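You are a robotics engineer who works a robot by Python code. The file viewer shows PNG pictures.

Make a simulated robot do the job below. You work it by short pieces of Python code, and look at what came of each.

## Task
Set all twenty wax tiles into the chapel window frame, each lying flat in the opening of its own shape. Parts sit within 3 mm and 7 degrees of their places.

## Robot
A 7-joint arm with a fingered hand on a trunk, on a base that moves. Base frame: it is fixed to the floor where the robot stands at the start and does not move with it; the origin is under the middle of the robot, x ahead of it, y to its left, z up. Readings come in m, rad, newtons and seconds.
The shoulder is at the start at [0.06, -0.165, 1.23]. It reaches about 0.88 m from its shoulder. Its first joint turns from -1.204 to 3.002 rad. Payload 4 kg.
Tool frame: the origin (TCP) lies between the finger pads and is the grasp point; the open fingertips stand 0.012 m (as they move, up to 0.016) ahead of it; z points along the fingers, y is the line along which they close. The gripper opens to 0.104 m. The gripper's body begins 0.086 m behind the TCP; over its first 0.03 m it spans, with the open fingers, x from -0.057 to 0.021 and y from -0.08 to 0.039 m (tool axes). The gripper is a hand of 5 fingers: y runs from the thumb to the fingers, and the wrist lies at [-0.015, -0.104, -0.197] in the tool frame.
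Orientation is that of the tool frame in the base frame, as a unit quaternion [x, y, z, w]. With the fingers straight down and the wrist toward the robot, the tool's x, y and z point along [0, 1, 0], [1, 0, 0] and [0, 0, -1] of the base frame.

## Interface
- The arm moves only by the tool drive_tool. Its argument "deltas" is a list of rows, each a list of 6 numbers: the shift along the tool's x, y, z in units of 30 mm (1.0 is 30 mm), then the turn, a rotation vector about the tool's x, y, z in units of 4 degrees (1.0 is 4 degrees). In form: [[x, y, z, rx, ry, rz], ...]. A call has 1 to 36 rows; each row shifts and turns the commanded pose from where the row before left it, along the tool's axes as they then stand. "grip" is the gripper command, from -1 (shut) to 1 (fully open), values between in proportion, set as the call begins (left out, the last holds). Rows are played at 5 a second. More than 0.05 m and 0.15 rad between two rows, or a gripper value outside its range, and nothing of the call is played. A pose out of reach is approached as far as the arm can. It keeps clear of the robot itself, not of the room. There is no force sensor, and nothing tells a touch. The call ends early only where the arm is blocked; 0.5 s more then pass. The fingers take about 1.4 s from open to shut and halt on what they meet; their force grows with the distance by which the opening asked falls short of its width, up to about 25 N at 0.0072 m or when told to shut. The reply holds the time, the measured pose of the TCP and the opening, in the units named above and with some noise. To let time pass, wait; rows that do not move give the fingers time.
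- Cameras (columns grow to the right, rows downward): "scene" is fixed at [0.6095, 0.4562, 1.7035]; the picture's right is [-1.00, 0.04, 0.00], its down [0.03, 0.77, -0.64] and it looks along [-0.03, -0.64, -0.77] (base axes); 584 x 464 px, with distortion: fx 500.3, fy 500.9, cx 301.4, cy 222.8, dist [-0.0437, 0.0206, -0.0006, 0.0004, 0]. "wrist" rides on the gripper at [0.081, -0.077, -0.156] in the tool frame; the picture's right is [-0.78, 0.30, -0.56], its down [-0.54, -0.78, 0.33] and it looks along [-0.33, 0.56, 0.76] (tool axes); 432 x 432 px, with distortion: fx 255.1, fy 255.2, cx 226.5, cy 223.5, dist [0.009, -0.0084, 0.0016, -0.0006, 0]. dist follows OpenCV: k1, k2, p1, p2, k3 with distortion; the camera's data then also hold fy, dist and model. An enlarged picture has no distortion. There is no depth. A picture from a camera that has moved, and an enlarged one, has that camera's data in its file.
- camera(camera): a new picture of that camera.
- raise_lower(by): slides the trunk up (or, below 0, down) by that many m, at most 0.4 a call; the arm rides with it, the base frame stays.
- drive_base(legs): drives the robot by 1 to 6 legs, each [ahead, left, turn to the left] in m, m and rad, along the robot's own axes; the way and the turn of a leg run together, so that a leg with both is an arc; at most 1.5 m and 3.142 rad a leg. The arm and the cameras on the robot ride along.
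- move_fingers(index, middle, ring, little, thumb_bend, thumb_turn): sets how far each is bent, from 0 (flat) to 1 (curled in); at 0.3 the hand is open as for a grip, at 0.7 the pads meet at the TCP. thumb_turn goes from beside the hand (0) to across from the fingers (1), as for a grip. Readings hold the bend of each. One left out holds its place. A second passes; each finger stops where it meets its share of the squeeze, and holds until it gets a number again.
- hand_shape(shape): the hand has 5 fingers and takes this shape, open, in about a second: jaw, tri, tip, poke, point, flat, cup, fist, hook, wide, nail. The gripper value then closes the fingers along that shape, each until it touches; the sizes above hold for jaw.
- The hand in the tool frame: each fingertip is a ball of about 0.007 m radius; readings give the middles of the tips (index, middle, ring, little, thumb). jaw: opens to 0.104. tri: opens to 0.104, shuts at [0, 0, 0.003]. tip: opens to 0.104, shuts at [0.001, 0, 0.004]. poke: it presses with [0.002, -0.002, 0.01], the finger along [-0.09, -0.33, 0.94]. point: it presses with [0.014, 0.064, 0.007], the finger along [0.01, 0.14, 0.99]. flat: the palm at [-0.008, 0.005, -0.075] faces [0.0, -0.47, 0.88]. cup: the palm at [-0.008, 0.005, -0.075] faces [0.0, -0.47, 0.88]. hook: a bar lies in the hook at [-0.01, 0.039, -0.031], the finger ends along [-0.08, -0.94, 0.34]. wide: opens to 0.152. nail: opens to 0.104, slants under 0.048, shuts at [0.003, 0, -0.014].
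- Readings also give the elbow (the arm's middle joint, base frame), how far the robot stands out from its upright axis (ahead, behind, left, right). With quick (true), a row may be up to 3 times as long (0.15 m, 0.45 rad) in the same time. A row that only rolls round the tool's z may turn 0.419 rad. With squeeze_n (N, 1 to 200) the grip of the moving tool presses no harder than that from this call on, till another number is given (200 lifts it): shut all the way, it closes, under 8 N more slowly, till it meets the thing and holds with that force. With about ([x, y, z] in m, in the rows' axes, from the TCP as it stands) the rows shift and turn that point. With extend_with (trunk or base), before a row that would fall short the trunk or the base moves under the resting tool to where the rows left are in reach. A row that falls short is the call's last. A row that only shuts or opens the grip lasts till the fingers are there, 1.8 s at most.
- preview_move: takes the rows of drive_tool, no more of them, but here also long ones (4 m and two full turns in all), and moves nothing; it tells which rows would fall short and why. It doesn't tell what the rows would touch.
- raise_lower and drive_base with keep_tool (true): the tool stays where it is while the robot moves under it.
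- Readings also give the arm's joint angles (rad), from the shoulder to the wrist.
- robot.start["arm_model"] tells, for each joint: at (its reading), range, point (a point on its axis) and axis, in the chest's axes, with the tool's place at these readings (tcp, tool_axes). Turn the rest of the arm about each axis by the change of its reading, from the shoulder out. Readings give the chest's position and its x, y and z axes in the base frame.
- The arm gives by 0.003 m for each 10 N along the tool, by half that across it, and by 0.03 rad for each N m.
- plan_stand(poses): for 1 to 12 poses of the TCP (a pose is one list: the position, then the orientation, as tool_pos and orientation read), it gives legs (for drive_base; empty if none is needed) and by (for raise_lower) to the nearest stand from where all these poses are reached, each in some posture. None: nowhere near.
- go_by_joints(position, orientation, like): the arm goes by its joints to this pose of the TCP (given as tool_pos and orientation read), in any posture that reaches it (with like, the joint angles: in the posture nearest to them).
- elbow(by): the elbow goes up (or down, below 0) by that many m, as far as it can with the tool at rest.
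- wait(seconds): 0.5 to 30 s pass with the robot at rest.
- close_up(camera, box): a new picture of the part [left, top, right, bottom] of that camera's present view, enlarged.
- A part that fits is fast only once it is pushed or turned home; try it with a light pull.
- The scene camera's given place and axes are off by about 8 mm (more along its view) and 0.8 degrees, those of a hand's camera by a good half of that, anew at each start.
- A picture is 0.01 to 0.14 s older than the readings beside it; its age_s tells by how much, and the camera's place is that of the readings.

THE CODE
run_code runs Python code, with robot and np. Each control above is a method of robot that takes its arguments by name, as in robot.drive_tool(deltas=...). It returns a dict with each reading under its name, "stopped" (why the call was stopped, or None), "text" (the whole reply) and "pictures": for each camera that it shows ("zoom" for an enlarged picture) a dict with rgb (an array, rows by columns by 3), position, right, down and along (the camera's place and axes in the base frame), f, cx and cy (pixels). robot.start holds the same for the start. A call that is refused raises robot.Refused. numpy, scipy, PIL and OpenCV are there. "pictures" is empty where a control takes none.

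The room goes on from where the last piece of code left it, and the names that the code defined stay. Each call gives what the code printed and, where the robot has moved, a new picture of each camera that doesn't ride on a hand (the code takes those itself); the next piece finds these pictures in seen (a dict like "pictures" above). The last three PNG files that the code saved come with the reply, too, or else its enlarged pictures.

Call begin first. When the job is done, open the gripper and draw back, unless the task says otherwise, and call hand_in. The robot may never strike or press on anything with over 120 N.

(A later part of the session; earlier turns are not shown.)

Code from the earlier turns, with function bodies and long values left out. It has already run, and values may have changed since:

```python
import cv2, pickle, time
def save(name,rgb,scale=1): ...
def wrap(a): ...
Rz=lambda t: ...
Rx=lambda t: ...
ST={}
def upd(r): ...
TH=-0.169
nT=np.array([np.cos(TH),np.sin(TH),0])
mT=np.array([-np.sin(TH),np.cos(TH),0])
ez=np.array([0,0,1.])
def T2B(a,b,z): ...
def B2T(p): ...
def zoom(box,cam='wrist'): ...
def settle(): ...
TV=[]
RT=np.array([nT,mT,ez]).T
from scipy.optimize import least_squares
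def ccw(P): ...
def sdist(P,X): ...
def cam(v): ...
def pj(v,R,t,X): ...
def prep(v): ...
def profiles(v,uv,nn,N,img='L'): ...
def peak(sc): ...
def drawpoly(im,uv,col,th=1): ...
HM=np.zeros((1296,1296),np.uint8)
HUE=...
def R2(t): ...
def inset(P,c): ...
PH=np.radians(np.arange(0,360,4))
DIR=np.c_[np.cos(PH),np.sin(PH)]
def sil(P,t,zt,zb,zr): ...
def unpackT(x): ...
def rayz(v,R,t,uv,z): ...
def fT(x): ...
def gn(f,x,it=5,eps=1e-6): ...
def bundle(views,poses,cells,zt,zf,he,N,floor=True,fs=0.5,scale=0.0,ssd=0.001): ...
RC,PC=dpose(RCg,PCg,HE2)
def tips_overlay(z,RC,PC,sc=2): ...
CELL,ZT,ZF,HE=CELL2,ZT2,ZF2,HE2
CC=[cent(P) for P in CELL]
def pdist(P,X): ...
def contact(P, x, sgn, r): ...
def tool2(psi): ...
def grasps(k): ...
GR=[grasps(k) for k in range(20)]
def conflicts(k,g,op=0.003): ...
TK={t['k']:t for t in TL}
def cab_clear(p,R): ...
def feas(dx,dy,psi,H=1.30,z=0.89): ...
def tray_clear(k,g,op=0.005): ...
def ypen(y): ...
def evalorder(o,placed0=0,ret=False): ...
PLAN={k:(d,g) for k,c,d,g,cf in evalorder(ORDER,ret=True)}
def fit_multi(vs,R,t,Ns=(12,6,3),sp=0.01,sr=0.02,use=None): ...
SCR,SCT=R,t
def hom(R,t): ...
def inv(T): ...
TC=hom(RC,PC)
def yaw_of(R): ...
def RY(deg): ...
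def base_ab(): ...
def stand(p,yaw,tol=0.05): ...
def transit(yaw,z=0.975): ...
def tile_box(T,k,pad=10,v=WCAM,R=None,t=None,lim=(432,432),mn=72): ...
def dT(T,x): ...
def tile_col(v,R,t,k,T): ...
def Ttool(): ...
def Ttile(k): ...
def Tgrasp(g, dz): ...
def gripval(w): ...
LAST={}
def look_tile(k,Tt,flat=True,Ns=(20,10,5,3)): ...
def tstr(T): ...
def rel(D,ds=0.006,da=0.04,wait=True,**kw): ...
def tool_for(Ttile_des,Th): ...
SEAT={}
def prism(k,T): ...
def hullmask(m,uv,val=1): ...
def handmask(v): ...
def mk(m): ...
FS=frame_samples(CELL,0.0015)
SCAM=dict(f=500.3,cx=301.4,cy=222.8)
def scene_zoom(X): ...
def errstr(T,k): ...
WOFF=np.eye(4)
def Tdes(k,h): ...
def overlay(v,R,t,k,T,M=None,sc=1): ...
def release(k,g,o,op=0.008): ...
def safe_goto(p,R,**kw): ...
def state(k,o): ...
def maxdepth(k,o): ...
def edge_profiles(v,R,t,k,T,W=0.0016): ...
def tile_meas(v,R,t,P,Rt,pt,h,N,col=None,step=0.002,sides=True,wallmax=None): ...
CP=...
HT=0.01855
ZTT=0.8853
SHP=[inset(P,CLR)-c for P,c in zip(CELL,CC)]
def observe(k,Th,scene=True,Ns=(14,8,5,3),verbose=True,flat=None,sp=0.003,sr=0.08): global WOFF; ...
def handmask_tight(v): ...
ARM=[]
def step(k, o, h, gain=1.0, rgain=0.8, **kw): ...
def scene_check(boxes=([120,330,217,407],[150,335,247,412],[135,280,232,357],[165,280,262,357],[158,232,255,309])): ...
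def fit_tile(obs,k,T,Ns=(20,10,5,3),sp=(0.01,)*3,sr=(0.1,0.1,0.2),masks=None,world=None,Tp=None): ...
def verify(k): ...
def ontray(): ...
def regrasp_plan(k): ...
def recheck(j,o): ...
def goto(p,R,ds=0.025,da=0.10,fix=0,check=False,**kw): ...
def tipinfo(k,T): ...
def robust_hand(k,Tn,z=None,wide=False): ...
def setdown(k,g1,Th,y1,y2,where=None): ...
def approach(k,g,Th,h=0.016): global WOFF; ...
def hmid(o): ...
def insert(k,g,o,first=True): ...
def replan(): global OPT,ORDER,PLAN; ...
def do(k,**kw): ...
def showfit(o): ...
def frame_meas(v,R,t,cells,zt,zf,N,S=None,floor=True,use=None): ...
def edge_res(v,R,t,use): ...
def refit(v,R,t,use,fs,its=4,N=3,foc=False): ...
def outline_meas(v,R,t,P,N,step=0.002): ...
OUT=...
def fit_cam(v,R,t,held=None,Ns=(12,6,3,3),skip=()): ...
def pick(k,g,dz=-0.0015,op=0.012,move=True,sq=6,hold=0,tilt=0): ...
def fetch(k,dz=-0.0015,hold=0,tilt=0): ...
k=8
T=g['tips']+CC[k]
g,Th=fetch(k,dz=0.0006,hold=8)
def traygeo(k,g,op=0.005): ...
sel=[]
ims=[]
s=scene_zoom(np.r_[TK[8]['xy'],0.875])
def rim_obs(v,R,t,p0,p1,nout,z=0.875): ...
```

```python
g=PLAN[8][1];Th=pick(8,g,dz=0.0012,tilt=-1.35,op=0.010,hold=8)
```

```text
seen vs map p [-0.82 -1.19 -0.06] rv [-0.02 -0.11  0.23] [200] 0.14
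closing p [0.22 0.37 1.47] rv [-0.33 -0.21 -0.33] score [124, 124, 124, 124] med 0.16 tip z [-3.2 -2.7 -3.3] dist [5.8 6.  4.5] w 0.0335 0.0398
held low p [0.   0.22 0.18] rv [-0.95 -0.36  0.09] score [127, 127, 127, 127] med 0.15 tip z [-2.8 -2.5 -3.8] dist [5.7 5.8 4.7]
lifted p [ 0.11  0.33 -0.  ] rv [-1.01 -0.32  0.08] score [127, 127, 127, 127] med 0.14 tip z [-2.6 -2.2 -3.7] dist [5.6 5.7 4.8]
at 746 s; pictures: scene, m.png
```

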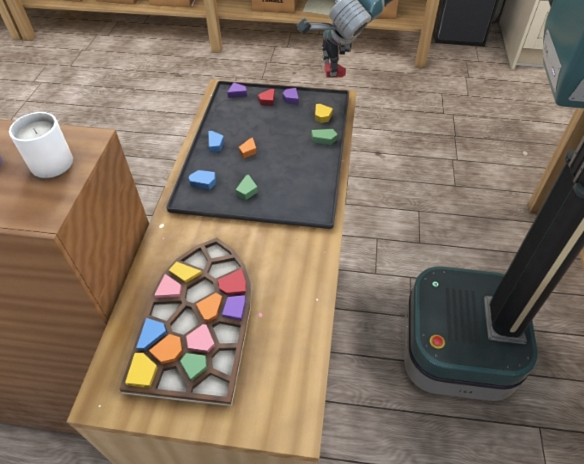

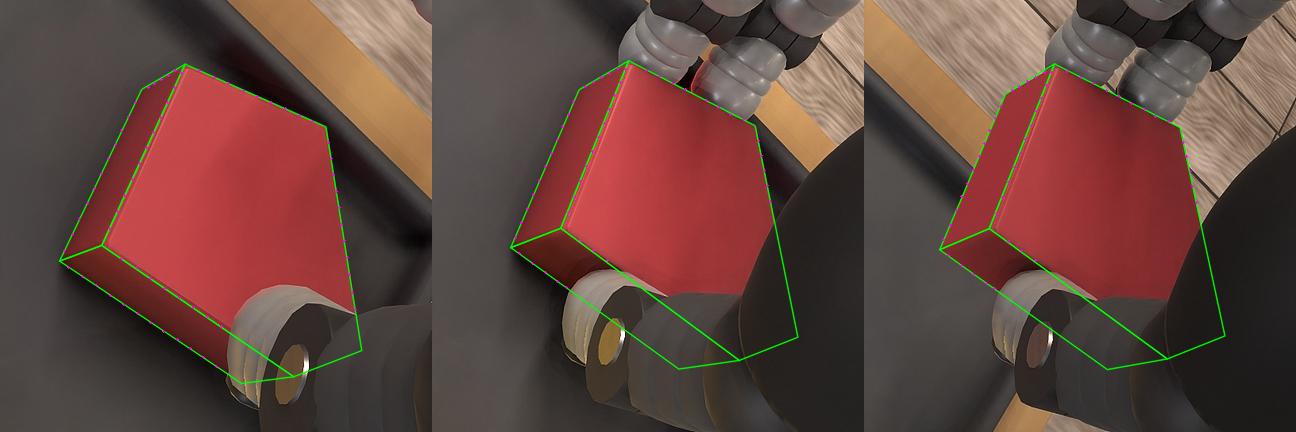

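```python
k=8;o=approach(k,g,Th);print(ST['joint angles'],'md',maxdepth(k,o));o=insert(k,g,o)
```

```text
carried p [-0.51 -0.64 -0.41] rv [ 0.8   0.75 -0.5 ] score [120, 119, 119, 119] med 0.19 tip z [-2.3 -2.1 -3.5] dist [6.5 6.4 4.6]
bottom d=(0.52,2.74) h=16.50[16.1..17.0] tilt=(1.02,0.18) yaw=1.14 gap=-2.30 | tile 145 0.22 fr 551/355 0.15 sc 0 0.21 dz -0.0
[1.175, 0.846, -1.499, 1.307, 2.086, -1.101, -1.452] md 0.0015824157302721797
bottom d=(0.28,-1.50) h=6.82[6.7..7.0] tilt=(-0.22,0.35) yaw=-0.03 gap=-0.78 | tile 145 0.18 fr 512/346 0.16 sc 79 0.37 dz 0.3 slip 0.4/0.4 arm 1.7/0.1
bottom d=(1.37,0.14) h=1.95[1.9..2.0] tilt=(-0.10,-0.05) yaw=0.10 gap=-0.70 | tile 144 0.16 fr 489/325 0.17 sc 0 0.15 dz 0.0 slip 0.2/0.2 arm 1.3/0.1
bottom d=(-0.03,-1.00) h=1.98[1.9..2.1] tilt=(-0.06,0.16) yaw=0.16 gap=-0.39 | tile 146 0.15 fr 472/311 0.15 sc 0 0.14 dz -0.0 slip 0.2/0.2 arm 1.4/0.1
bottom d=(0.73,0.29) h=2.29[2.1..2.5] tilt=(0.07,-0.46) yaw=0.20 gap=-0.22 | tile 145 0.15 fr 472/306 0.16 sc 0 0.15 dz 0.0 slip 0.1/0.2 arm 1.0/0.4
bottom d=(0.42,0.13) h=2.29[2.2..2.4] tilt=(0.19,0.12) yaw=0.16 gap=0.14 | tile 144 0.16 fr 474/313 0.17 sc 0 0.16 dz -0.0 slip 0.0/0.0 arm 0.2/0.4
max depth 1.5
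bottom d=(0.53,0.83) h=-0.51[-0.6..-0.4] tilt=(0.13,-0.18) yaw=0.04 gap=-0.20 | tile 100 0.26 fr 454/294 0.15 sc 0 0.26 dz -0.0 slip 0.2/0.3 arm 1.2/0.1
bottom d=(-0.77,0.82) h=-0.57[-0.7..-0.5] tilt=(-0.20,-0.07) yaw=-0.28 gap=-0.31 | tile 100 0.26 fr 444/287 0.16 sc 0 0.26 dz -0.0 slip 0.2/0.2 arm 1.1/0.4
bottom d=(-0.24,-0.06) h=-0.38[-0.6..-0.2] tilt=(-0.44,0.05) yaw=-0.82 gap=0.19 | tile 101 0.24 fr 459/303 0.15 sc 42 0.29 dz 0.2 slip 0.5/0.5 arm 0.6/0.4
bottom d=(-0.05,0.40) h=-0.92[-1.3..-0.6] tilt=(-0.76,-0.25) yaw=-0.22 gap=0.18 | tile 100 0.24 fr 447/291 0.15 sc 0 0.24 dz -0.0 slip 0.3/0.5 arm 0.6/0.3
bottom d=(-0.27,0.33) h=-0.72[-0.9..-0.5] tilt=(-0.45,0.25) yaw=-0.03 gap=0.31 | tile 100 0.23 fr 446/290 0.16 sc 0 0.24 dz -0.0 slip 0.2/0.5 arm 0.7/0.2
bottom d=(-0.05,0.36) h=-0.79[-1.2..-0.4] tilt=(-0.69,-0.40) yaw=-0.13 gap=0.24 | tile 100 0.20 fr 455/297 0.16 sc 0 0.20 dz -0.0 slip 0.2/0.7 arm 0.6/0.3
bottom d=(0.08,0.45) h=-0.83[-1.3..-0.4] tilt=(-0.60,-0.61) yaw=-0.07 gap=0.18 | tile 99 0.21 fr 450/291 0.15 sc 0 0.22 dz -0.0 slip 0.3/0.4 arm 0.5/0.4
bottom d=(0.06,0.38) h=-0.78[-1.3..-0.3] tilt=(-0.70,-0.61) yaw=-0.10 gap=0.23 | tile 99 0.24 fr 446/289 0.15 sc 0 0.25 dz 0.0 slip 0.1/0.1 arm 0.6/0.4
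bottom d=(0.47,0.81) h=-1.00[-1.2..-0.8] tilt=(0.49,-0.22) yaw=-0.65 gap=-0.39 | tile 99 0.19 fr 459/300 0.16 sc 41 0.34 dz -0.0 slip 0.2/0.9 arm 0.6/0.3
not in; again
bottom d=(-0.17,-0.43) h=1.19[0.5..1.9] tilt=(1.02,0.90) yaw=0.27 gap=0.09 | tile 143 0.20 fr 466/311 0.16 sc 0 0.20 dz -0.0 slip 0.9/1.4 arm 3.6/0.1
bottom d=(0.10,-0.09) h=0.71[-0.2..1.7] tilt=(1.72,0.84) yaw=0.55 gap=0.36 | tile 145 0.17 fr 467/312 0.16 sc 0 0.17 dz -0.0
bottom d=(-0.05,-1.18) h=2.04[1.6..2.5] tilt=(0.70,0.64) yaw=-0.07 gap=-0.53 | tile 144 0.13 fr 469/316 0.15 sc 0 0.13 dz 0.0 slip 0.6/0.5 arm 0.6/0.4
bottom d=(0.11,-1.08) h=2.36[2.1..2.6] tilt=(0.55,0.02) yaw=0.28 gap=-0.48 | tile 144 0.14 fr 471/313 0.14 sc 0 0.14 dz 0.0 slip 0.5/0.6 arm 0.2/0.4
bottom d=(-0.26,-0.07) h=2.42[1.8..3.1] tilt=(1.67,-0.15) yaw=-1.18 gap=0.08 | tile 143 0.16 fr 476/316 0.16 sc 0 0.16 dz 0.0 slip 0.8/1.8 arm 0.6/0.4
bottom d=(-0.28,0.46) h=2.29[1.5..3.1] tilt=(-0.08,1.75) yaw=0.85 gap=0.03 | tile 146 0.16 fr 467/305 0.15 sc 0 0.16 dz -0.0 slip 0.8/2.4 arm 0.7/0.3
bottom d=(0.92,0.14) h=2.07[1.7..2.5] tilt=(-0.04,-0.92) yaw=-0.04 gap=-0.25 | tile 145 0.12 fr 492/327 0.16 sc 0 0.12 dz 0.0 slip 0.4/1.8 arm 0.6/0.1
bottom d=(0.89,0.13) h=2.05[1.8..2.3] tilt=(0.20,-0.54) yaw=-0.02 gap=-0.22 | tile 145 0.15 fr 491/327 0.15 sc 0 0.15 dz 0.0 slip 0.1/0.2 arm 0.5/0.2
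bottom d=(0.82,0.24) h=2.08[1.8..2.3] tilt=(0.27,-0.56) yaw=-0.02 gap=-0.20 | tile 145 0.14 fr 491/328 0.15 sc 0 0.15 dz 0.0 slip 0.0/0.1 arm 0.5/0.3
bottom d=(-0.66,-0.23) h=2.14[2.1..2.2] tilt=(-0.00,-0.11) yaw=-0.02 gap=0.03 | tile 144 0.17 fr 477/317 0.16 sc 0 0.17 dz -0.0 slip 0.1/0.2 arm 1.0/0.4
max depth 1.8
bottom d=(-0.20,0.79) h=-1.15[-1.3..-1.0] tilt=(-0.21,-0.23) yaw=-0.31 gap=-0.24 | tile 99 0.25 fr 464/306 0.13 sc 0 0.26 dz 0.0 slip 0.3/0.4 arm 1.0/0.1
bottom d=(-0.34,0.49) h=-1.04[-1.2..-0.9] tilt=(-0.33,0.05) yaw=-0.42 gap=0.02 | tile 99 0.25 fr 471/311 0.15 sc 0 0.25 dz -0.0 slip 0.3/0.3 arm 0.2/0.2
bottom d=(-0.37,0.45) h=-1.05[-1.3..-0.8] tilt=(-0.38,0.40) yaw=-0.30 gap=0.11 | tile 99 0.23 fr 465/304 0.15 sc 0 0.22 dz -0.0 slip 0.3/0.4 arm 0.6/0.3
bottom d=(-0.42,0.36) h=-0.96[-1.2..-0.7] tilt=(-0.46,0.44) yaw=-0.34 gap=0.08 | tile 99 0.26 fr 463/302 0.13 sc 0 0.26 dz 0.0 slip 0.1/0.1 arm 0.8/0.3
bottom d=(-0.32,0.58) h=-0.89[-0.9..-0.9] tilt=(-0.08,-0.01) yaw=-0.09 gap=0.05 | tile 99 0.24 fr 462/300 0.14 sc 0 0.23 dz 0.0 slip 0.3/0.4 arm 0.8/0.6
bottom d=(-0.31,0.30) h=-0.88[-1.1..-0.7] tilt=(-0.37,0.20) yaw=-0.37 gap=0.19 | tile 99 0.23 fr 451/293 0.13 sc 0 0.23 dz -0.0 slip 0.5/0.4 arm 0.9/0.1
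bottom d=(0.03,0.53) h=-1.01[-1.3..-0.7] tilt=(-0.35,-0.48) yaw=-0.06 gap=0.10 | tile 99 0.17 fr 446/282 0.14 sc 0 0.17 dz 0.0 slip 0.3/0.7 arm 0.8/0.3
bottom d=(0.25,0.55) h=-1.19[-1.5..-0.8] tilt=(-0.31,-0.61) yaw=-0.07 gap=0.07 | tile 100 0.20 fr 445/283 0.14 sc 0 0.21 dz -0.0 slip 0.3/0.2 arm 0.7/0.2
bottom d=(-0.33,-0.90) h=-10.62[-11.0..-10.2] tilt=(0.51,0.54) yaw=-0.78 gap=-0.58 | tile 27 0.19 fr 297/195 0.54 sc 8 0.34 dz 0.0
NOT SEATED 8 above floor -0.36 tilt 0.74 | flat fit gap -0.74 med 0.37 inl 27
at 789 s; pictures: scene, m.png
```

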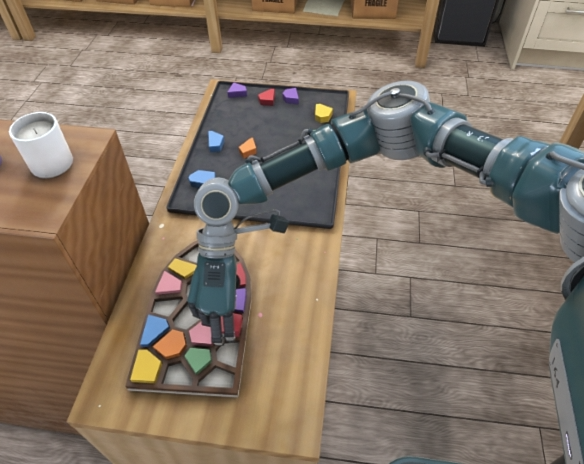

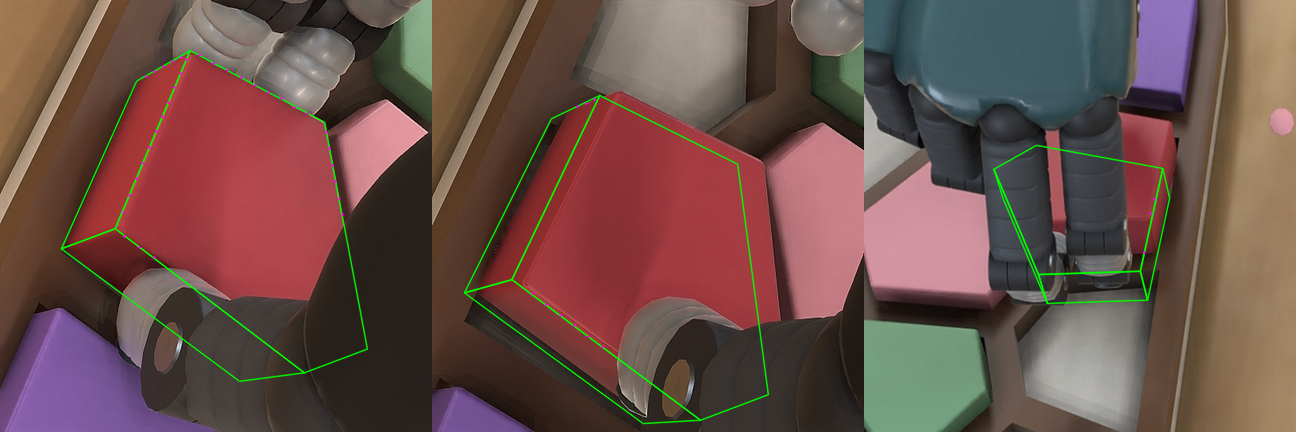

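```python
print(ST['grip_width'],ST['fingertips'],ST['p'])
rel(hom(np.eye(3),ST['R'].T@[0,0,0.05]),ds=0.01)
safe_goto(ST['p']+T2B(0.0,-0.13,0.02),ST['R']);settle()
s=zoom([110,225,290,410],'scene');im=s['rgb'].copy()
drawpoly(im,pj(s,SCR,SCT,np.c_[OUT,np.full(len(OUT),ZT)]),(0,255,0))
s2=scene_zoom(np.r_[CC[8]+[0,-0.015],0.89])
save('m.png',np.hstack([im,s2['rgb'][:im.shape[0]]]) if im.shape[0]<=s2['rgb'].shape[0] else np.hstack([im[:s2['rgb'].shape[0]],s2['rgb']]),1.3)
```

```text
0.0487 [[0.008, 0.0314, 0.0042], [-0.0073, 0.0311, 0.0033], [-0.0248, -0.0072, -0.0548], [-0.0362, -0.0076, -0.0624], [0.0004, -0.0314, 0.0034]] [0.7126 0.0231 0.9237]
at 794 s; pictures: scene, m.png
```

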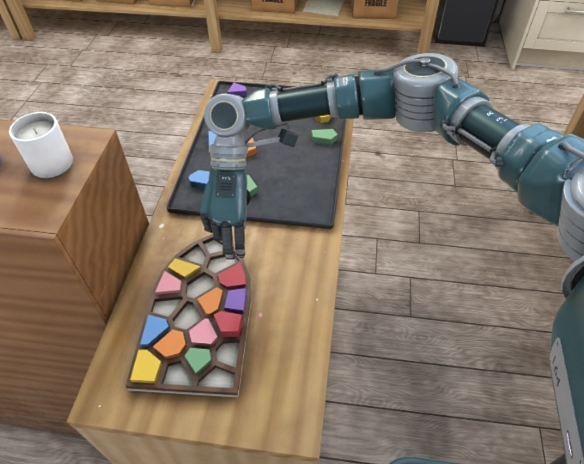

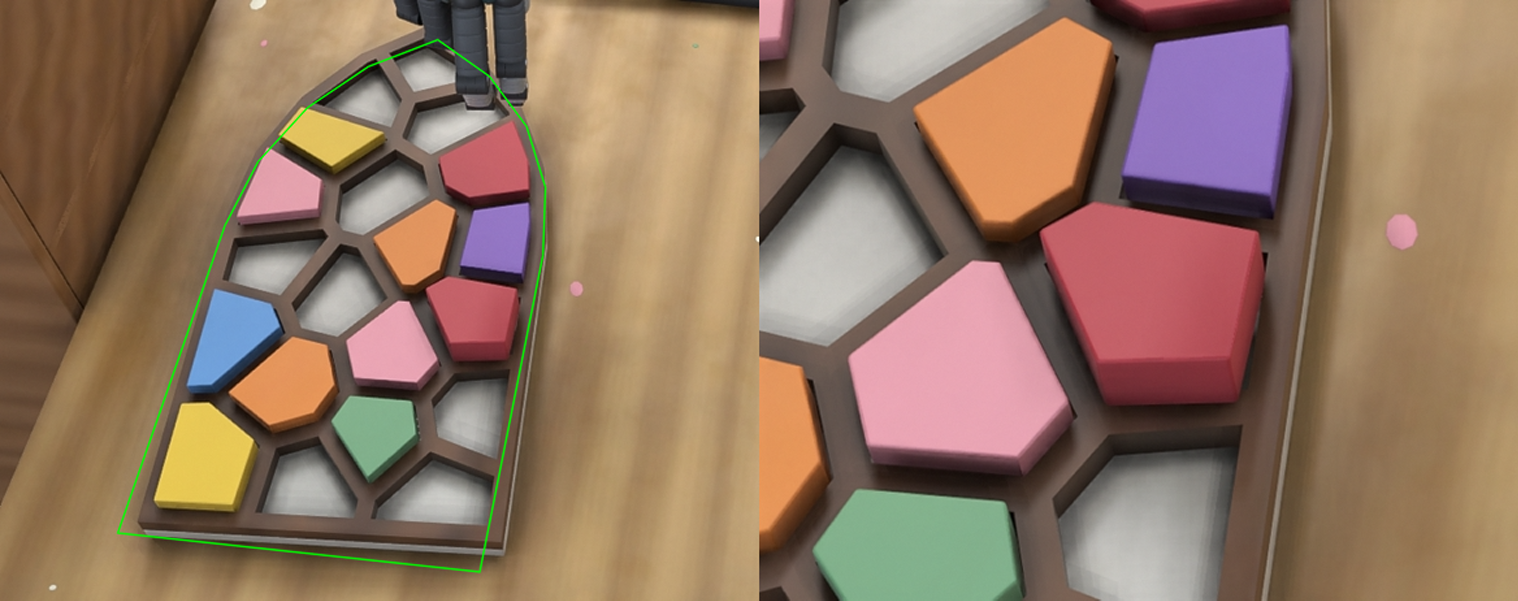

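```python
SCR0,SCT0=SCR.copy(),SCT.copy();WF=np.eye(4)
print('last wrist offset',tstr(WOFF), 'cell 8 by hand',CC[8])
def set_frame(x):
    global WF,SCR,SCT,FX
    FX=np.array(x,float);c=np.r_[np.mean(CC,0),ZT];Q=Rz(x[2]);FW=hom(Q,c+np.r_[x[:2],0]-Q@c);WF=inv(FW)
    C=WF@hom(SCR0,SCT0);SCR,SCT=C[:3,:3],C[:3,3]
def scene_check(x0=None,skip=(),Ns=(6,3,3),verbose=True):
    x=FX.copy() if x0 is None else np.array(x0);xo=x.copy();set_frame(x)
    vs=[scene_zoom(np.r_[p,ZT]) for p in (CC[1],CC[7],CC[10],CC[11],CC[18])];use=[j for j in range(20) if j not in SEAT and j not in skip]
    for N in Ns:
        set_frame(x);As=[]
        for v in vs:
            m=np.zeros(v['rgb'].shape[:2],np.uint8)
            for j,T in SEAT.items(): X=prism(j,T);X[:,2]=X[:,2].clip(ZT);hullmask(m,pj(v,SCR,SCT,X))
            m=cv2.dilate(m,np.ones((7,7)));M=outline_meas(v,SCR,SCT,OUT,N);A=M[mk(m)(M[:,2:4])][:,2:9]
            if use: M=frame_meas(v,SCR,SCT,CELL,ZT,ZF,N,FS,N<7,use);A=np.vstack([A,M[mk(m)(M[:,4:6])][:,4:11]])
            As.append(A)
        def f(x): set_frame(x);return np.concatenate([((pj(v,SCR,SCT,A[:,4:7])-A[:,:2])*A[:,2:4]).sum(1) for v,A in zip(vs,As)])
        for fs in (N/2,0.7): x=least_squares(f,x,loss='cauchy',f_scale=fs,x_scale=[1e-3,1e-3,5e-3]).x
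    r=f(x)
    if verbose: print('frame at mm,deg',np.round(x[:2]*1000,2),round(np.degrees(x[2]),2),'change',np.round((x-xo)[:2]*1000,2),len(r),round(np.median(np.abs(r)),2))
    return np.median(np.abs(r))
# coarse start from two corners in the enlarged picture
pts=rayz(s,SCR0,SCT0,np.array([[139,523],[503,542.]])/1.3,ZT)[:,:2];old=np.array([OUT[np.argmin(np.linalg.norm(OUT-p,axis=1))] for p in pts])
a=np.arctan2(*(pts[1]-pts[0])[::-1])-np.arctan2(*(old[1]-old[0])[::-1]);c=np.mean(CC,0);x0=np.r_[pts.mean(0)-((old.mean(0)-c)@R2(a).T+c),a];print(x0)
scene_check(x0,skip=(8,),Ns=(10,6,3,3))
s2=scene_zoom(np.r_[CC[8],0.89]);best=[]
for tl in (8,12,16):
    T0=hom(Rx(np.radians(tl))@Rz(0),np.r_[CC[8]+[0,-0.003],ZT+HT-0.004])
    T,i=fit_tile([(s2,SCR,SCT)],8,T0,(10,6,4,3),sp=(0.003,)*3,sr=(0.1,)*3,world=np.eye(4));print(errstr(T,8),i['n'],i['med']);best.append((i['inl'],T))
T8=max(best,key=lambda b:b[0])[1];im=overlay(s2,SCR,SCT,8,T8);drawpoly(im,pj(s2,SCR,SCT,np.c_[CELL[8],np.full(5,ZT)]),(255,255,0));save('m.png',im,1.6)
```

```text
last wrist offset p [ 7.98 29.33 -4.16] rv [ 1.   -0.38 -0.39] cell 8 by hand [0.721  0.0223]
[-0.0031 -0.0107  0.0535]
frame at mm,deg [ -2.41 -11.08] 2.86 change [ 0.68 -0.33] 1766 0.1
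bottom d=(1.17,0.76) h=-4.43[-5.6..-3.3] tilt=(3.01,-0.09) yaw=-2.94 gap=-1.46 [130] 0.10529327027526347
bottom d=(1.28,0.36) h=-5.16[-6.3..-3.8] tilt=(3.19,-0.73) yaw=-2.65 gap=-1.32 [167] 0.39495843073688364
bottom d=(0.00,2.11) h=-3.28[-9.6..2.8] tilt=(16.00,0.00) yaw=0.00 gap=-0.62 [0] 9
at 794 s; pictures: m.png
```

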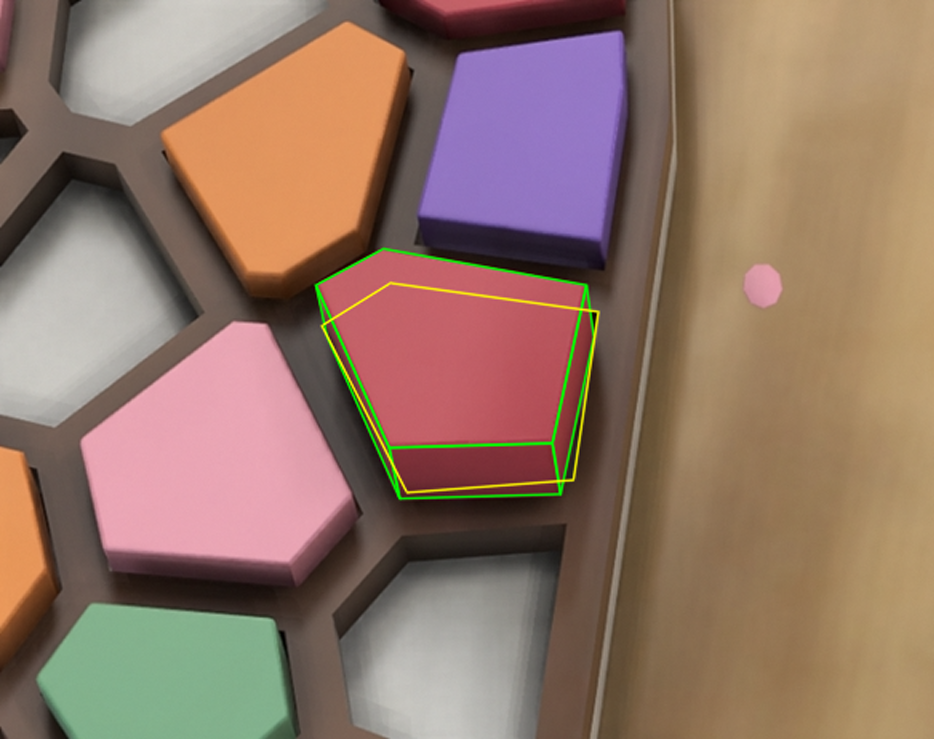

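```python
transit(10,z=1.02)
pp_=T2B(0.62,0.10,1.06);dcam=SCT0-pp_;dcam/=np.linalg.norm(dcam)
yax=np.cross(ez,dcam);yax/=np.linalg.norm(yax);yax*=np.sign(yax[0]);Rs_=np.array([dcam,yax,np.cross(dcam,yax)]).T;print(Rs_)
r=safe_goto(pp_,Rs_)
if r:
    upd(robot.drive_tool(deltas=[[0]*6],grip=gripval(0.036)));settle()
    c=pj(SCAM,SCR0,SCT0,(ST['p']-0.01*ST['R'][:,2])[None])[0];z=zoom([c[0]-48,c[1]-38,c[0]+49,c[1]+39],'scene');sc=2
    im=cv2.resize(z['rgb'],None,fx=sc,fy=sc,interpolation=cv2.INTER_CUBIC)
    for f in np.array(ST['fingertips'])[[0,1,4]]:
        ring=(f+0.007*np.c_[np.zeros(len(PH)),DIR])@ST['R'].T+ST['p'];drawpoly(im,(pj(z,SCR0,SCT0,ring)+0.5)*sc-0.5,(0,255,0))
    ax=np.array([[0,-0.04,0.011],[0,0.04,0.011]])@ST['R'].T+ST['p'];drawpoly(im,(pj(z,SCR0,SCT0,ax)+0.5)*sc-0.5,(255,255,0))
    print(ST['fingertips'],'px/mm',sc*z['f']/np.linalg.norm(SCT0-pp_)/1000);save('m.png',im)
```

```text
[[-0.031   0.9986 -0.0431]
 [ 0.5834  0.0531  0.8104]
 [ 0.8116 -0.     -0.5842]]
[[0.008, 0.0248, 0.0036], [-0.0074, 0.0248, 0.0041], [-0.0253, -0.0067, -0.0548], [-0.0365, -0.0074, -0.0611], [-0.0001, -0.0255, 0.0027]] px/mm 7.468132462761667
at 802 s; pictures: scene, m.png
```

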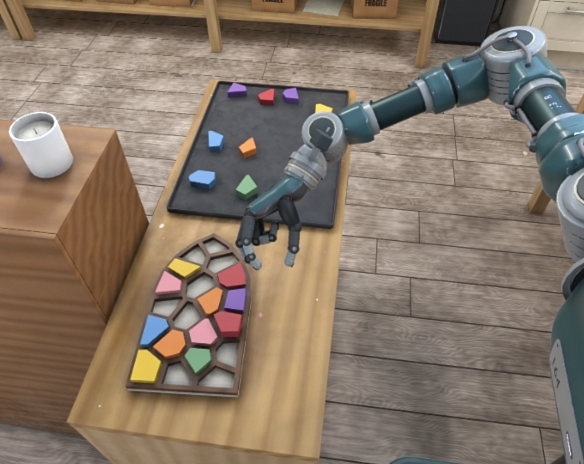

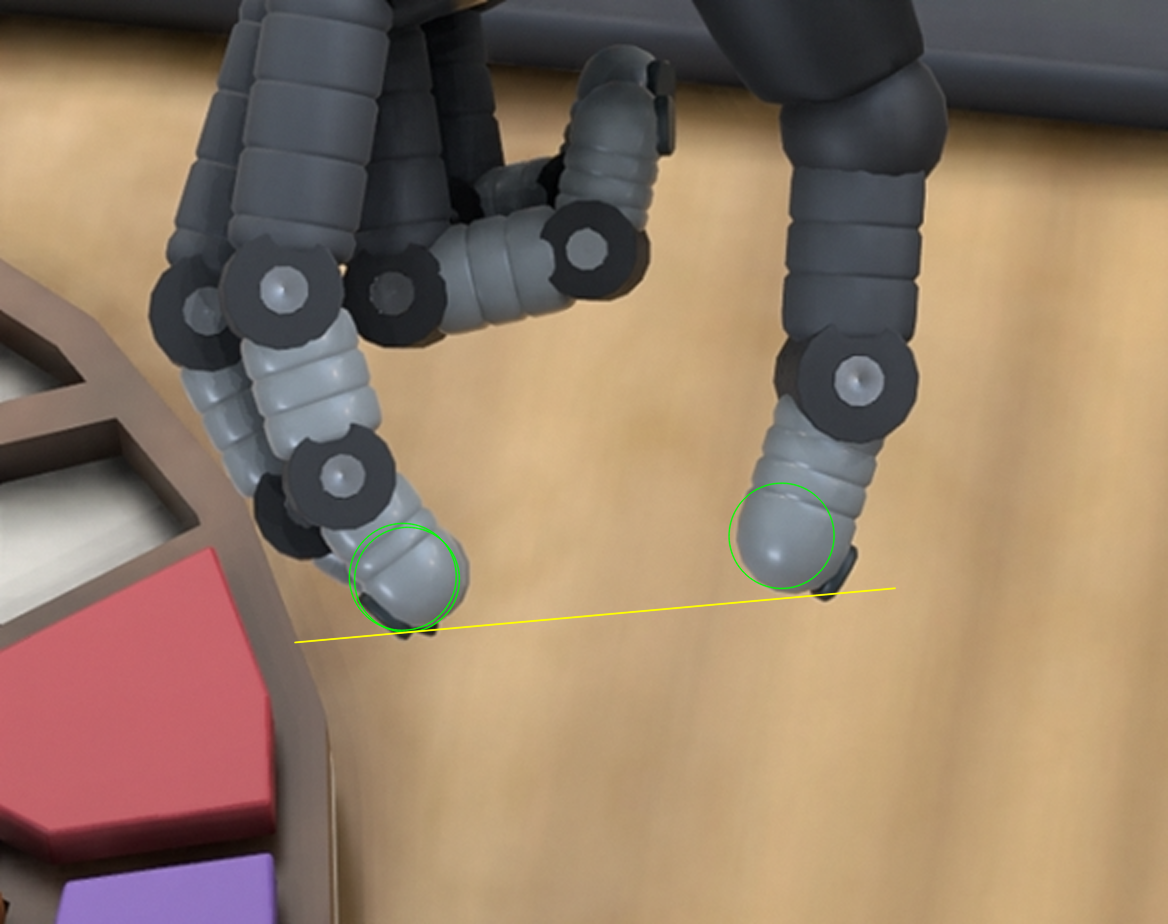

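```python
safe_goto(T2B(0.62,0.05,1.02),RY(20))
def grasps(k):
    out=[];sx=0.0085
    for ps in range(-180,180,3):
        A=tool2(TH+np.radians(ps));P=ccw(SHP[k]@A)
        for x0 in np.arange(-0.009,0.0091,0.001):
            cs=[contact(P,x0+sx,1,0.007),contact(P,x0-sx,1,0.007),contact(P,x0,-1,0.0078)]
            if any(c is None for c in cs): continue
            an=np.degrees([c[1] for c in cs]);mg=min(c[2] for c in cs)
            if mg<0.0018 or np.abs(an).max()>36: continue
            yf=(cs[0][0]+cs[1][0])/2;y0=(yf+cs[2][0])/2+0.0005
            tips=np.array([[x0+sx,cs[0][0]],[x0-sx,cs[1][0]],[x0,cs[2][0]]]);net=abs((an[0]+an[1])/2+an[2])/2
            mx=max(abs(an[2]),abs(an[:2].mean()));shear=abs(an[:2].mean()-an[2])/2
            cost=np.abs(an).max()*0.6+net*0.6+max(0,0.006-mg)*2500+max(0,0.003-mg)*5000+abs(x0)*700+abs(cs[0][0]-cs[1][0])*500+1.3*max(0,mx-12)+3*max(0,mx-18)+1.0*max(0,shear-5)+0.5*max(0,np.abs(an[:2]).max()-20)
            g=dict(ps=ps,x0=x0,y0=y0,an=an,mg=mg,cost=cost,tips=tips@A.T,c=np.array([x0,y0])@A.T,w=max(cs[0][0],cs[1][0])-cs[2][0]-0.0148,net=net)
            if cost>60: continue
            u=A[:,1];ux=A[:,0];T=g['tips']+CC[k]
            Tf=np.vstack([T[:2],T[:2]+0.002*u]);Tt=np.array([T[2]-d*u+s*ux for d in(0.002,0.006,0.010) for s in(-0.004,0,0.004)])
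            g['ff']=frozenset(j for j in range(20) if j!=k and pdist(SHP[j]+CC[j],Tf).min()<0.008)
            g['tf']=frozenset(j for j in range(20) if j!=k and (pdist(SHP[j]+CC[j],Tt).min()<0.0015 or pdist(SHP[j]+CC[j],T[2]-0.002*u).min()<0.0065))
            g['cf']=g['ff']|g['tf'];Tg=inv(WF)@hom(RY(ps),np.r_[CC[k]+g['c'],0.895]);g['cab']=cab_clear(Tg[:3,3],Tg[:3,:3])
            g['pk']=np.degrees(wrap(np.radians(ps)+TK[k]['th']));g['rim'],g['tcf']=tray_clear(k,g);out.append(g)
    return out
REM=[k for k in range(20) if k not in SEAT]
for k_ in REM:
    GR[k_]=grasps(k_);sel=[]
    for g_ in sorted(GR[k_],key=lambda g:g['cost']):
        if g_['tf']&set(SEAT) or g_['cab']<0.01: continue
        if all(abs(wrap(np.radians(g_['ps']-h['ps'])))>0.3 for h in sel): sel.append(g_)
    print(k_,TK[k_]['c'])
    for g_ in sel[:5]: print('    place',g_['ps'],'pick',round(g_['pk']),'c',round(g_['cost']),np.round(g_['an']),'mg',round(g_['mg']*1000,1),'x0',round(g_['x0']*1000),'w',round(g_['w']*1000),'fingers',sorted(g_['ff']),'thumb',sorted(g_['tf']),'cab',round(g_['cab']*1000),'rim',bool(g_['rim']),sorted(g_['tcf']&set(REM)))
save('m.png',np.zeros((8,8,3),np.uint8))
```

```text
1 red
    place -6 pick 88 c 17 [ 2.  2. -7.] mg 3.6 x0 8 w 53 fingers [0] thumb [2] cab 122 rim True []
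    place -78 pick 16 c 32 [10. 10. 11.] mg 2.3 x0 7 w 41 fingers [4] thumb [] cab 118 rim True []
2 blue
    place 81 pick 6 c 13 [10. 10.  8.] mg 10.4 x0 0 w 36 fingers [] thumb [7] cab 164 rim True []
    place -99 pick -174 c 15 [ -8.  -8. -10.] mg 6.0 x0 -4 w 35 fingers [7] thumb [] cab 171 rim True []
    place -174 pick 111 c 18 [-4. -4.  7.] mg 3.5 x0 -6 w 61 fingers [] thumb [1] cab 99 rim True []
    place -75 pick -150 c 40 [ 35. -32.  14.] mg 5.5 x0 2 w 35 fingers [3, 7] thumb [] cab 190 rim True []
    place -6 pick -81 c 48 [  5. -34.  -8.] mg 4.4 x0 6 w 59 fingers [1, 3] thumb [] cab 180 rim True []
7 purple
    place 87 pick 102 c 21 [-14. -14. -12.] mg 8.4 x0 0 w 46 fingers [2] thumb [8] cab 161 rim False []
    place -93 pick -78 c 21 [12. 12. 14.] mg 5.9 x0 1 w 45 fingers [8] thumb [2] cab 154 rim False []
    place -6 pick 9 c 22 [ 25. -25.  -7.] mg 5.6 x0 -1 w 37 fingers [3, 6] thumb [] cab 174 rim True []
    place 12 pick 27 c 28 [ 7.  7. 11.] mg 2.2 x0 3 w 38 fingers [3] thumb [] cab 175 rim True []
8 red
    place -87 pick 105 c 10 [-7. -7. -6.] mg 8.0 x0 0 w 42 fingers [12] thumb [7] cab 135 rim False []
    place 18 pick -150 c 29 [16. 16. 17.] mg 7.0 x0 0 w 46 fingers [6] thumb [] cab 166 rim False []
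    place -69 pick 123 c 33 [ 20. -25.  12.] mg 5.0 x0 9 w 44 fingers [11, 12] thumb [7] cab 162 rim False []
9 yellow
    place 84 pick 113 c 21 [-4. -4.  4.] mg 1.9 x0 -3 w 57 fingers [4] thumb [14] cab 71 rim True []
10 green
    place -12 pick 50 c 29 [13. 13. 13.] mg 4.7 x0 9 w 44 fingers [] thumb [9] cab 30 rim True []
14 blue
    place 60 pick 12 c 18 [ 19. -17.  -0.] mg 4.0 x0 1 w 59 fingers [9, 10] thumb [18] cab 83 rim True []
    place -111 pick -159 c 29 [ -9.  -9. -10.] mg 2.1 x0 -3 w 60 fingers [18] thumb [9] cab 14 rim True []
17 purple
    place -24 pick 6 c 28 [-16. -16. -17.] mg 10.1 x0 0 w 47 fingers [] thumb [18] cab 61 rim True []
    place 54 pick 84 c 44 [20. 20. 17.] mg 10.2 x0 0 w 40 fingers [16] thumb [19] cab 54 rim False []
18 green
    place 120 pick -86 c 11 [7. 7. 9.] mg 12.2 x0 0 w 36 fingers [15] thumb [19] cab 51 rim True []
    place 51 pick -155 c 27 [10. 10. 10.] mg 2.3 x0 1 w 61 fingers [14] thumb [] cab 115 rim False []
    place -132 pick 22 c 28 [ -7.  -7. -13.] mg 3.9 x0 -9 w 58 fingers [] thumb [14] cab 37 rim False []
    place 27 pick -179 c 41 [ 34. -34. -14.] mg 5.3 x0 2 w 61 fingers [14, 17] thumb [] cab 121 rim False []
    place 93 pick -113 c 56 [ 34. -32. -18.] mg 4.2 x0 -9 w 40 fingers [14, 15] thumb [19] cab 86 rim True []
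19 orange
    place 120 pick -149 c 13 [-9. -9. -5.] mg 5.8 x0 -2 w 41 fingers [18] thumb [] cab 26 rim True []
    place 45 pick 136 c 19 [ -8.  -8. -13.] mg 6.0 x0 -5 w 32 fingers [17] thumb [] cab 85 rim True []
    place -60 pick 31 c 22 [5. 5. 9.] mg 3.4 x0 8 w 39 fingers [] thumb [18] cab 92 rim True []
    place -141 pick -50 c 31 [19.  4.  2.] mg 3.1 x0 -9 w 39 fingers [] thumb [17] cab 11 rim True []
    place 24 pick 115 c 51 [ 13.  13. -19.] mg 2.8 x0 7 w 42 fingers [17] thumb [] cab 102 rim True []
at 805 s; pictures: scene, m.png
```

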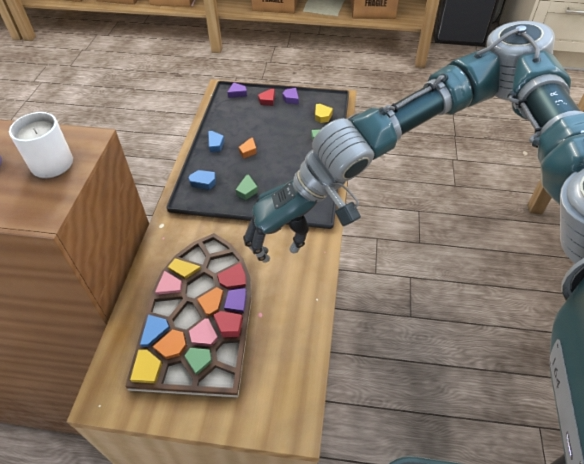

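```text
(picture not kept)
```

```python
def choose(k,ps,direct=True):
    g=min([g for g in GR[k] if g['ps']==ps],key=lambda g:g['cost']);PLAN[k]=(direct,g);return g
def Ttile(k):
    t=TK[k];return t['T'] if t.get('T') is not None else hom(Rz(t['th']),np.r_[t['xy'],t.get('z',ZTT)])
def maxdepth(k,o):
    Tw=Tdes(k,0)@inv(o['Th']);F=np.array(ST['fingertips'])[[0,1,4]]+[0,-0.0006,0];lim=[]
    for f,sg in zip(F,(1,1,-1)):
        parts=[((0,0,0),0.0073)]+([((s,0,0.0072),0.001) for s in(-0.003,0.003)] if sg>0 else [((s,-a,b),0.001) for s in(-0.004,0.004) for a,b in((0.0043,0.0078),(0.0075,0.002))])
        for d,r in parts:
            c=Tw[:3,:3]@(f+d+[0,sg*0.0005,0])+Tw[:3,3];zmin=ZT+r+0.0005 if sdist(OUT,c)[0]<r else 0
            for j,Tj in SEAT.items():
                dd=max(0,pdist(SHP[j],(c-Tj[:3,3])@Tj[:3,:3])[0])
                if dd<r: zmin=max(zmin,Tj[2,3]+0.0005+np.sqrt(r*r-dd*dd))
            lim.append(c[2]-zmin)
    return min(lim)
def approach(k,g,Th,h=0.016):
    global WOFF
    transit(g['ps']);stand((inv(WF)@np.r_[CC[k],0,1])[:3],g['ps'])
    T2,i=robust_hand(k,Th);print('carried',tstr(inv(Th)@T2),i['txt']);assert i['ok'];Th=T2
    Tg=inv(WF)@Tdes(k,0.05)@inv(Th);assert cab_clear(Tg[:3,3],Tg[:3,:3])>0.008
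    assert safe_goto(Tg[:3,3],Tg[:3,:3]) is not None
    Tg=inv(WF)@Tdes(k,h)@inv(Th);goto(Tg[:3,3],Tg[:3,:3],ds=0.008);settle();WOFF=WF.copy()
    Th,i=robust_hand(k,Th);assert i['ok']
    o=observe(k,Th,Ns=(5,3,3),sp=0.001,sr=0.03);LAST['o']=o
    assert o['i2']['med']<0.3 and o['i2']['n']>100
    return o
def drift(k): return (inv(WOFF)@np.r_[CC[k],ZT,1])[:2]
def insert(k,g,o,first=True,op=0.007,cap=0.004):
    LAST['o']=o
    if first: o=step(k,o,0.0065,gain=0.8,rgain=0.9)
    d0=drift(k)
    for attempt in range(4):
        for it in range(9):
            o=step(k,o,0.0024,gain=0.55,rgain=0.6);gap,h0,h1,tl=state(k,o)
            assert np.linalg.norm(drift(k)-d0)<0.003,'frame slides'
            if gap>(0.0002 if it<4 else 0.00005) and tl<1.0: break
        Th0=o['Th'];md=maxdepth(k,o);goal=-float(min(md,cap));print('max depth %.1f'%(md*1000));assert md>0.0013,'no room for the fingers'
        done=False;cum=0;o=step(k,o,max(goal,-0.002),gain=0.5,rgain=0.5)
        for it in range(4):
            gap,h0,h1,tl=state(k,o);h=hmid(o);cum+=ARM[-1][2][2,3];hf=hmid(dict(T=o['Tw']@Th0))
            print('      frozen h %.1f, lag %.1f, drift %s'%(hf*1000,cum*1000,np.round((drift(k)-d0)*1000,1)))
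            assert np.linalg.norm(drift(k)-d0)<0.003,'frame slides'
            if tl>3.5 or h-hf>0.0015: break
            if h1<-0.0008 and hf<-0.001 and tl<2.0 and (h<goal+0.0009 or h1<-0.0025) and (gap>-0.00005 or h1<-0.002): done=True;break
            if it==3 or cum<-0.0018: break
            if gap<-0.00015 and h1>-0.002: o=step(k,o,max(h-0.0003,goal),gain=0.5,rgain=0.4)
            else: o=step(k,o,max(h-0.0024,goal),gain=0.45,rgain=0.4)
        if done: break
        print('not in; again');o=step(k,o,0.005,gain=0.3,rgain=0)
        Th,i=robust_hand(k,o['Th']);assert i['ok'];o=observe(k,Th,Ns=(5,3,3),sp=0.001,sr=0.03)
    else: raise RuntimeError('does not go in')
    ims=o['ims'];w=ST['grip_width']
    upd(robot.drive_tool(deltas=[[0]*6],grip=gripval(w+op)));settle();print('opened',w,'->',ST['grip_width'])
    o=verify(k);LAST['o']=o
    if not o['ok']:
        save('m.png',np.hstack([ims[0],o['ims'][0],o['ims'][2]]));return o
    rel(hom(np.eye(3),o['Tw'][:3,:3].T@[0,0,0.03]),ds=0.005);scene_check();o=verify(k);LAST['o']=o
    save('m.png',np.hstack([ims[0],o['ims'][0],o['ims'][2]]));return o
k=8;g=choose(8,18)
T8m=hom(Rz(np.radians(-2.9)),np.r_[CC[8]+[0.0005,0.0032],ZT+HT+0.0003]);T8b=inv(WF)@T8m
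TK[8].update(xy=T8b[:2,3],th=np.arctan2(T8b[1,0],T8b[0,0]),T=T8b,staged=True)
transit(18);stand(T8b[:3,3],18);upd(robot.drive_tool(deltas=[[0]*6],grip=gripval(g['w']+0.010)))
Tg=T8b@Tgrasp(g,0.04);assert safe_goto(Tg[:3,3],Tg[:3,:3]);settle();WOFF=WF.copy()
o=observe(8,inv(WF@Ttool())@T8m,Ns=(10,6,4,3),flat=T8m,sp=0.002,sr=0.05);print(tstr(inv(WF)@WOFF))
save('m.png',np.hstack(o['ims']))
```

```text
bottom d=(0.79,2.92) h=-0.66[-2.0..0.7] tilt=(3.34,-0.03) yaw=-3.42 gap=-3.37 | tile 216 0.13 fr 1286/874 0.17 sc 0 0.13 dz 0.0
p [-0.87 -0.59  2.1 ] rv [0.03 0.15 0.04]
at 809 s; pictures: scene, m.png
```

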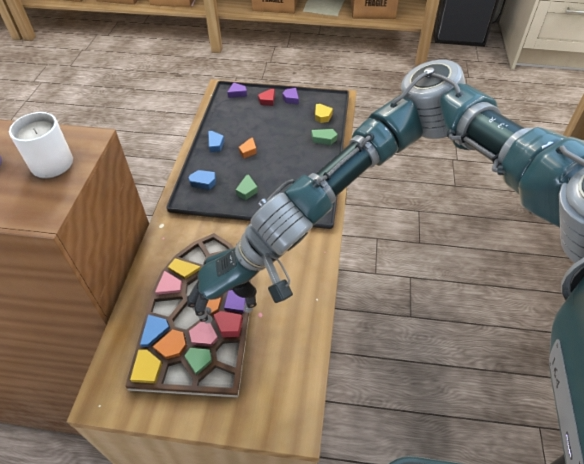

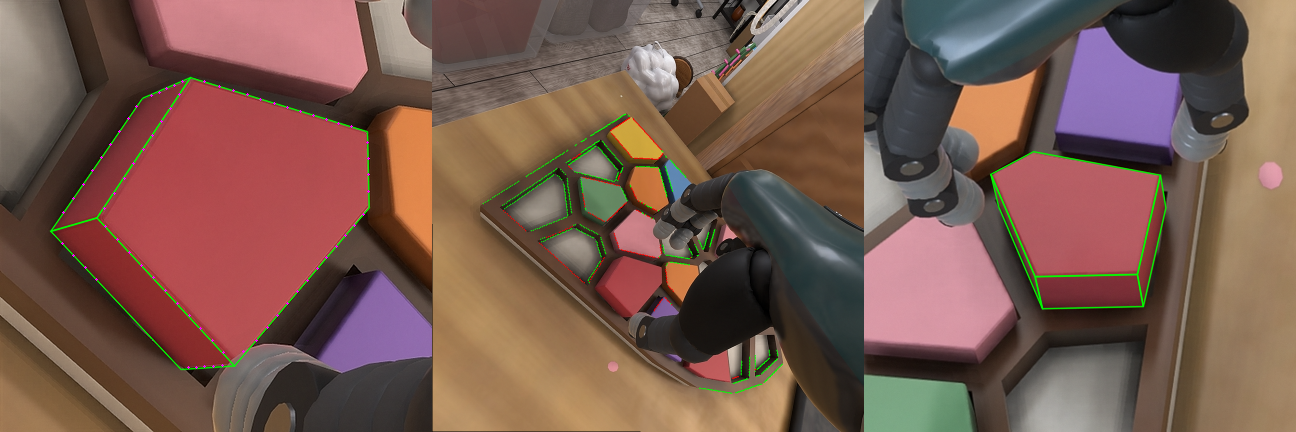

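```python
def tile_col(v,R,t,k,T):
    prep(v);P=SHP[k];G=np.vstack([P*s for s in(0.2,0.4,0.6)]);q=pj(v,R,t,np.c_[G,np.zeros(len(G))]@T[:3,:3].T+T[:3,3]).astype(np.float32)
    c=cv2.remap(v['F'],q[None,:,0],q[None,:,1],cv2.INTER_LINEAR,borderMode=cv2.BORDER_REPLICATE);h=cv2.cvtColor((c/255).astype(np.float32),cv2.COLOR_RGB2HSV)[0]
    cn=TK[k]['c'];lo,hi=HUE[cn];m=(((h[:,0]-lo)%360)<=hi-lo)&(h[:,1]*h[:,2]>0.07)&(h[:,1]>{'red':0.45,'orange':0.5,'yellow':0.5}.get(cn,0.17))
    if cn=='pink': m&=(h[:,1]<0.55)&(h[:,2]>0.3)
    return np.median(c[0][m],0) if m.any() else None
def refresh_seats(o=None,js=None):
    out=[]
    for j in (js or list(SEAT)):
        T0=SEAT[j].copy();T0[2,3]=ZF+HT+0.0005;obs=[(scene_zoom(T0[:3,3]),SCR,SCT)];ms=[None]
        if o is not None:
            C=o['Tw']@TC;obs.append((o['v'],C[:3,:3],C[:3,3]));m=handmask(o['v']);hullmask(m,pj(o['v'],RC,PC,prism(o['k'],o['Th']))) if 'k' in o else None;ms.append(mk(m))
        T,i=fit_tile(obs,j,T0,(6,4,3,3),sp=(0.001,0.001,0.00002),sr=(0.0003,0.0003,0.03),world=np.eye(4),masks=ms)
        ok=i['inl']>60 and i['med']<0.45;out.append('%d:%s%.1f/%.2f/%d'%(j,'' if ok else 'X',np.linalg.norm((T-SEAT[j])[:2,3])*1000,i['med'],i['inl']))
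        if ok: SEAT[j]=T
    print('seats moved/med/inliers',' '.join(out))
refresh_seats()
o=observe(8,o['Th'],Ns=(5,4,3),sp=0.002,sr=0.05);showfit(o)
T8b=inv(WF)@o['T'];TK[8].update(T=T8b,xy=T8b[:2,3],th=np.arctan2(T8b[1,0],T8b[0,0]))
Tw=o['T']@Tgrasp(g,0.0014)@hom(Rx(np.radians(-3.3)),[0,0.0015,0])
for f in ([0.0085,g['w']/2+0.012,0.004],[-0.0085,g['w']/2+0.012,0.004],[0,-g['w']/2-0.012,0.003]):
    c=Tw[:3,:3]@f+Tw[:3,3];print('open tip above frame %.1f'%((c[2]-ZT)*1000),{j:round(pdist(SHP[j]+CC[j],c)[0]*1000,1) for j in (6,11,12)})
```

```text
seats moved/med/inliers 0:1.2/0.06/183 15:X0.0/9.00/0 12:0.8/0.18/76 11:X0.4/0.20/37 16:0.1/0.04/159 13:0.2/0.09/156 6:0.4/0.15/122 4:0.3/0.10/134 3:1.0/0.05/88 5:0.0/0.04/156
bottom d=(0.75,2.89) h=-0.78[-2.1..0.6] tilt=(3.25,0.21) yaw=-3.42 gap=-3.34 | tile 215 0.12 fr 1298/880 0.12 sc 220 0.21 dz -0.1
[(-2, 203, 0.08), (-1, 677, 0.1), (0, 112, 0.1), (3, 85, 0.39), (4, 69, 0.09), (5, 41, 0.41), (6, 55, 0.51), (11, 33, 0.59), (12, 15, 0.12), (15, 8, 2.04)]
open tip above frame 17.8 {6: np.float64(-8.0), 11: np.float64(35.8), 12: np.float64(51.9)}
open tip above frame 16.8 {6: np.float64(-2.4), 11: np.float64(18.9), 12: np.float64(39.0)}
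open tip above frame 14.0 {6: np.float64(61.3), 11: np.float64(62.9), 12: np.float64(23.4)}
at 809 s; pictures: 1938_zoom.png, 1939_zoom.png, 1940_zoom.png
```

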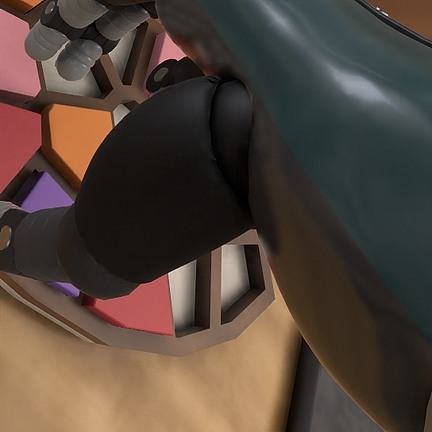

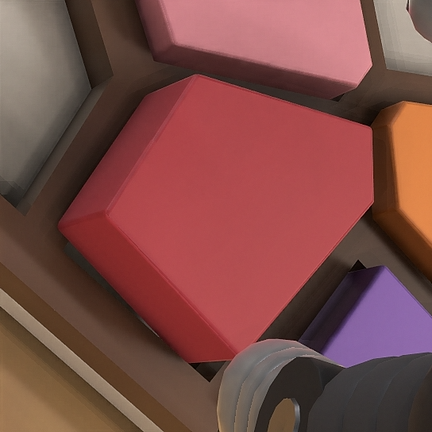

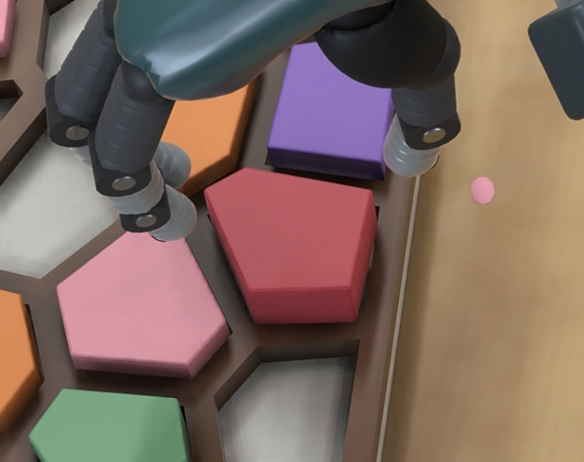

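```python
def regrab(k,g,o,dz,tilt,op=0.008):
    G=lambda h:Tgrasp(g,h)@hom(Rx(np.radians(tilt)),[0,0.0015,0])
    upd(robot.drive_tool(deltas=[[0]*6],grip=gripval(g['w']+op)));T=o['T']
    for h in (0.014,0.005,dz):
        for it in range(4):
            D=inv(o['Tw'])@T@G(h)
            if it: D[:2,3]*=0.6;D[2,3]*=0.8
            r=rel(D,ds=0.004);assert not r['stopped']
            o=observe(k,inv(D)@o['Th'],Ns=(5,4,3),flat=T,sp=0.0005,sr=0.01,verbose=False);E=inv(o['Tw'])@T@G(h)
            assert np.linalg.norm((o['T']-T)[:3,3])<0.0015 and o['i2']['med']<0.35,'tile moved'
            if np.linalg.norm(E[:2,3])<0.001 and abs(E[2,3])<(0.0015 if h>0.004 else 0.0004): break
    print('left',tstr(E),'tips',np.round(tipinfo(k,o['Th'])[0]*1000,1),np.round(tipinfo(k,o['Th'])[1]*1000,1));Tt=o['Th']
    upd(robot.drive_tool(deltas=[[0]*6],grip=-1,squeeze_n=6));settle();upd(robot.wait(seconds=2))
    o=observe(k,Tt,Ns=(10,6,4,3),sp=0.002,sr=0.05);print('closing',tstr(inv(Tt)@o['Th']),'tips',np.round(tipinfo(k,o['Th'])[0]*1000,1),np.round(tipinfo(k,o['Th'])[1]*1000,1),ST['grip_width'])
    return o
o=regrab(8,g,o,0.0017,-3.3);ims=o['ims']
tz,td=tipinfo(8,o['Th'])
if td.max()<0.0085 and tz.max()<0.0005:
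    rel(hom(np.eye(3),o['Tw'][:3,:3].T@[0,0,0.007]),ds=0.002);upd(robot.wait(seconds=2));Tt=o['Th']
    o=observe(8,Tt,Ns=(10,6,4,3),sp=0.002,sr=0.05);print('lifted',tstr(inv(Tt)@o['Th']),'tips',np.round(tipinfo(8,o['Th'])[0]*1000,1),'md',maxdepth(8,o))
save('m.png',np.hstack([ims[0],o['ims'][0],o['ims'][2]]))
```

```text
left p [ 0.    0.47 -0.3 ] rv [ 0.04  0.   -0.09] tips [-0.4 -0.5 -2.3] [16.   9.8 11.3]
bottom d=(-0.09,3.64) h=-0.72[-2.3..0.9] tilt=(4.01,0.08) yaw=-1.19 gap=-3.33 | tile 50 0.12 fr 1023/629 0.14 sc 48 0.50 dz -6.1
closing p [-0.92 -0.31 -0.79] rv [ 0.64 -0.26  2.17] tips [-0.5 -0.8 -1.2] [-2.   1.5 -0.8] 0.0281
bottom d=(2.61,1.11) h=1.50[0.1..3.3] tilt=(4.29,-1.08) yaw=-0.83 gap=-2.36 | tile 70 0.24 fr 1053/652 0.14 sc 49 0.23 dz 0.2
lifted p [ 1.68 -2.05 -3.57] rv [ 0.36 -0.93  0.41] tips [2.6 3.3 4. ] md 0.012374153104919294
at 823 s; pictures: scene, m.png
```

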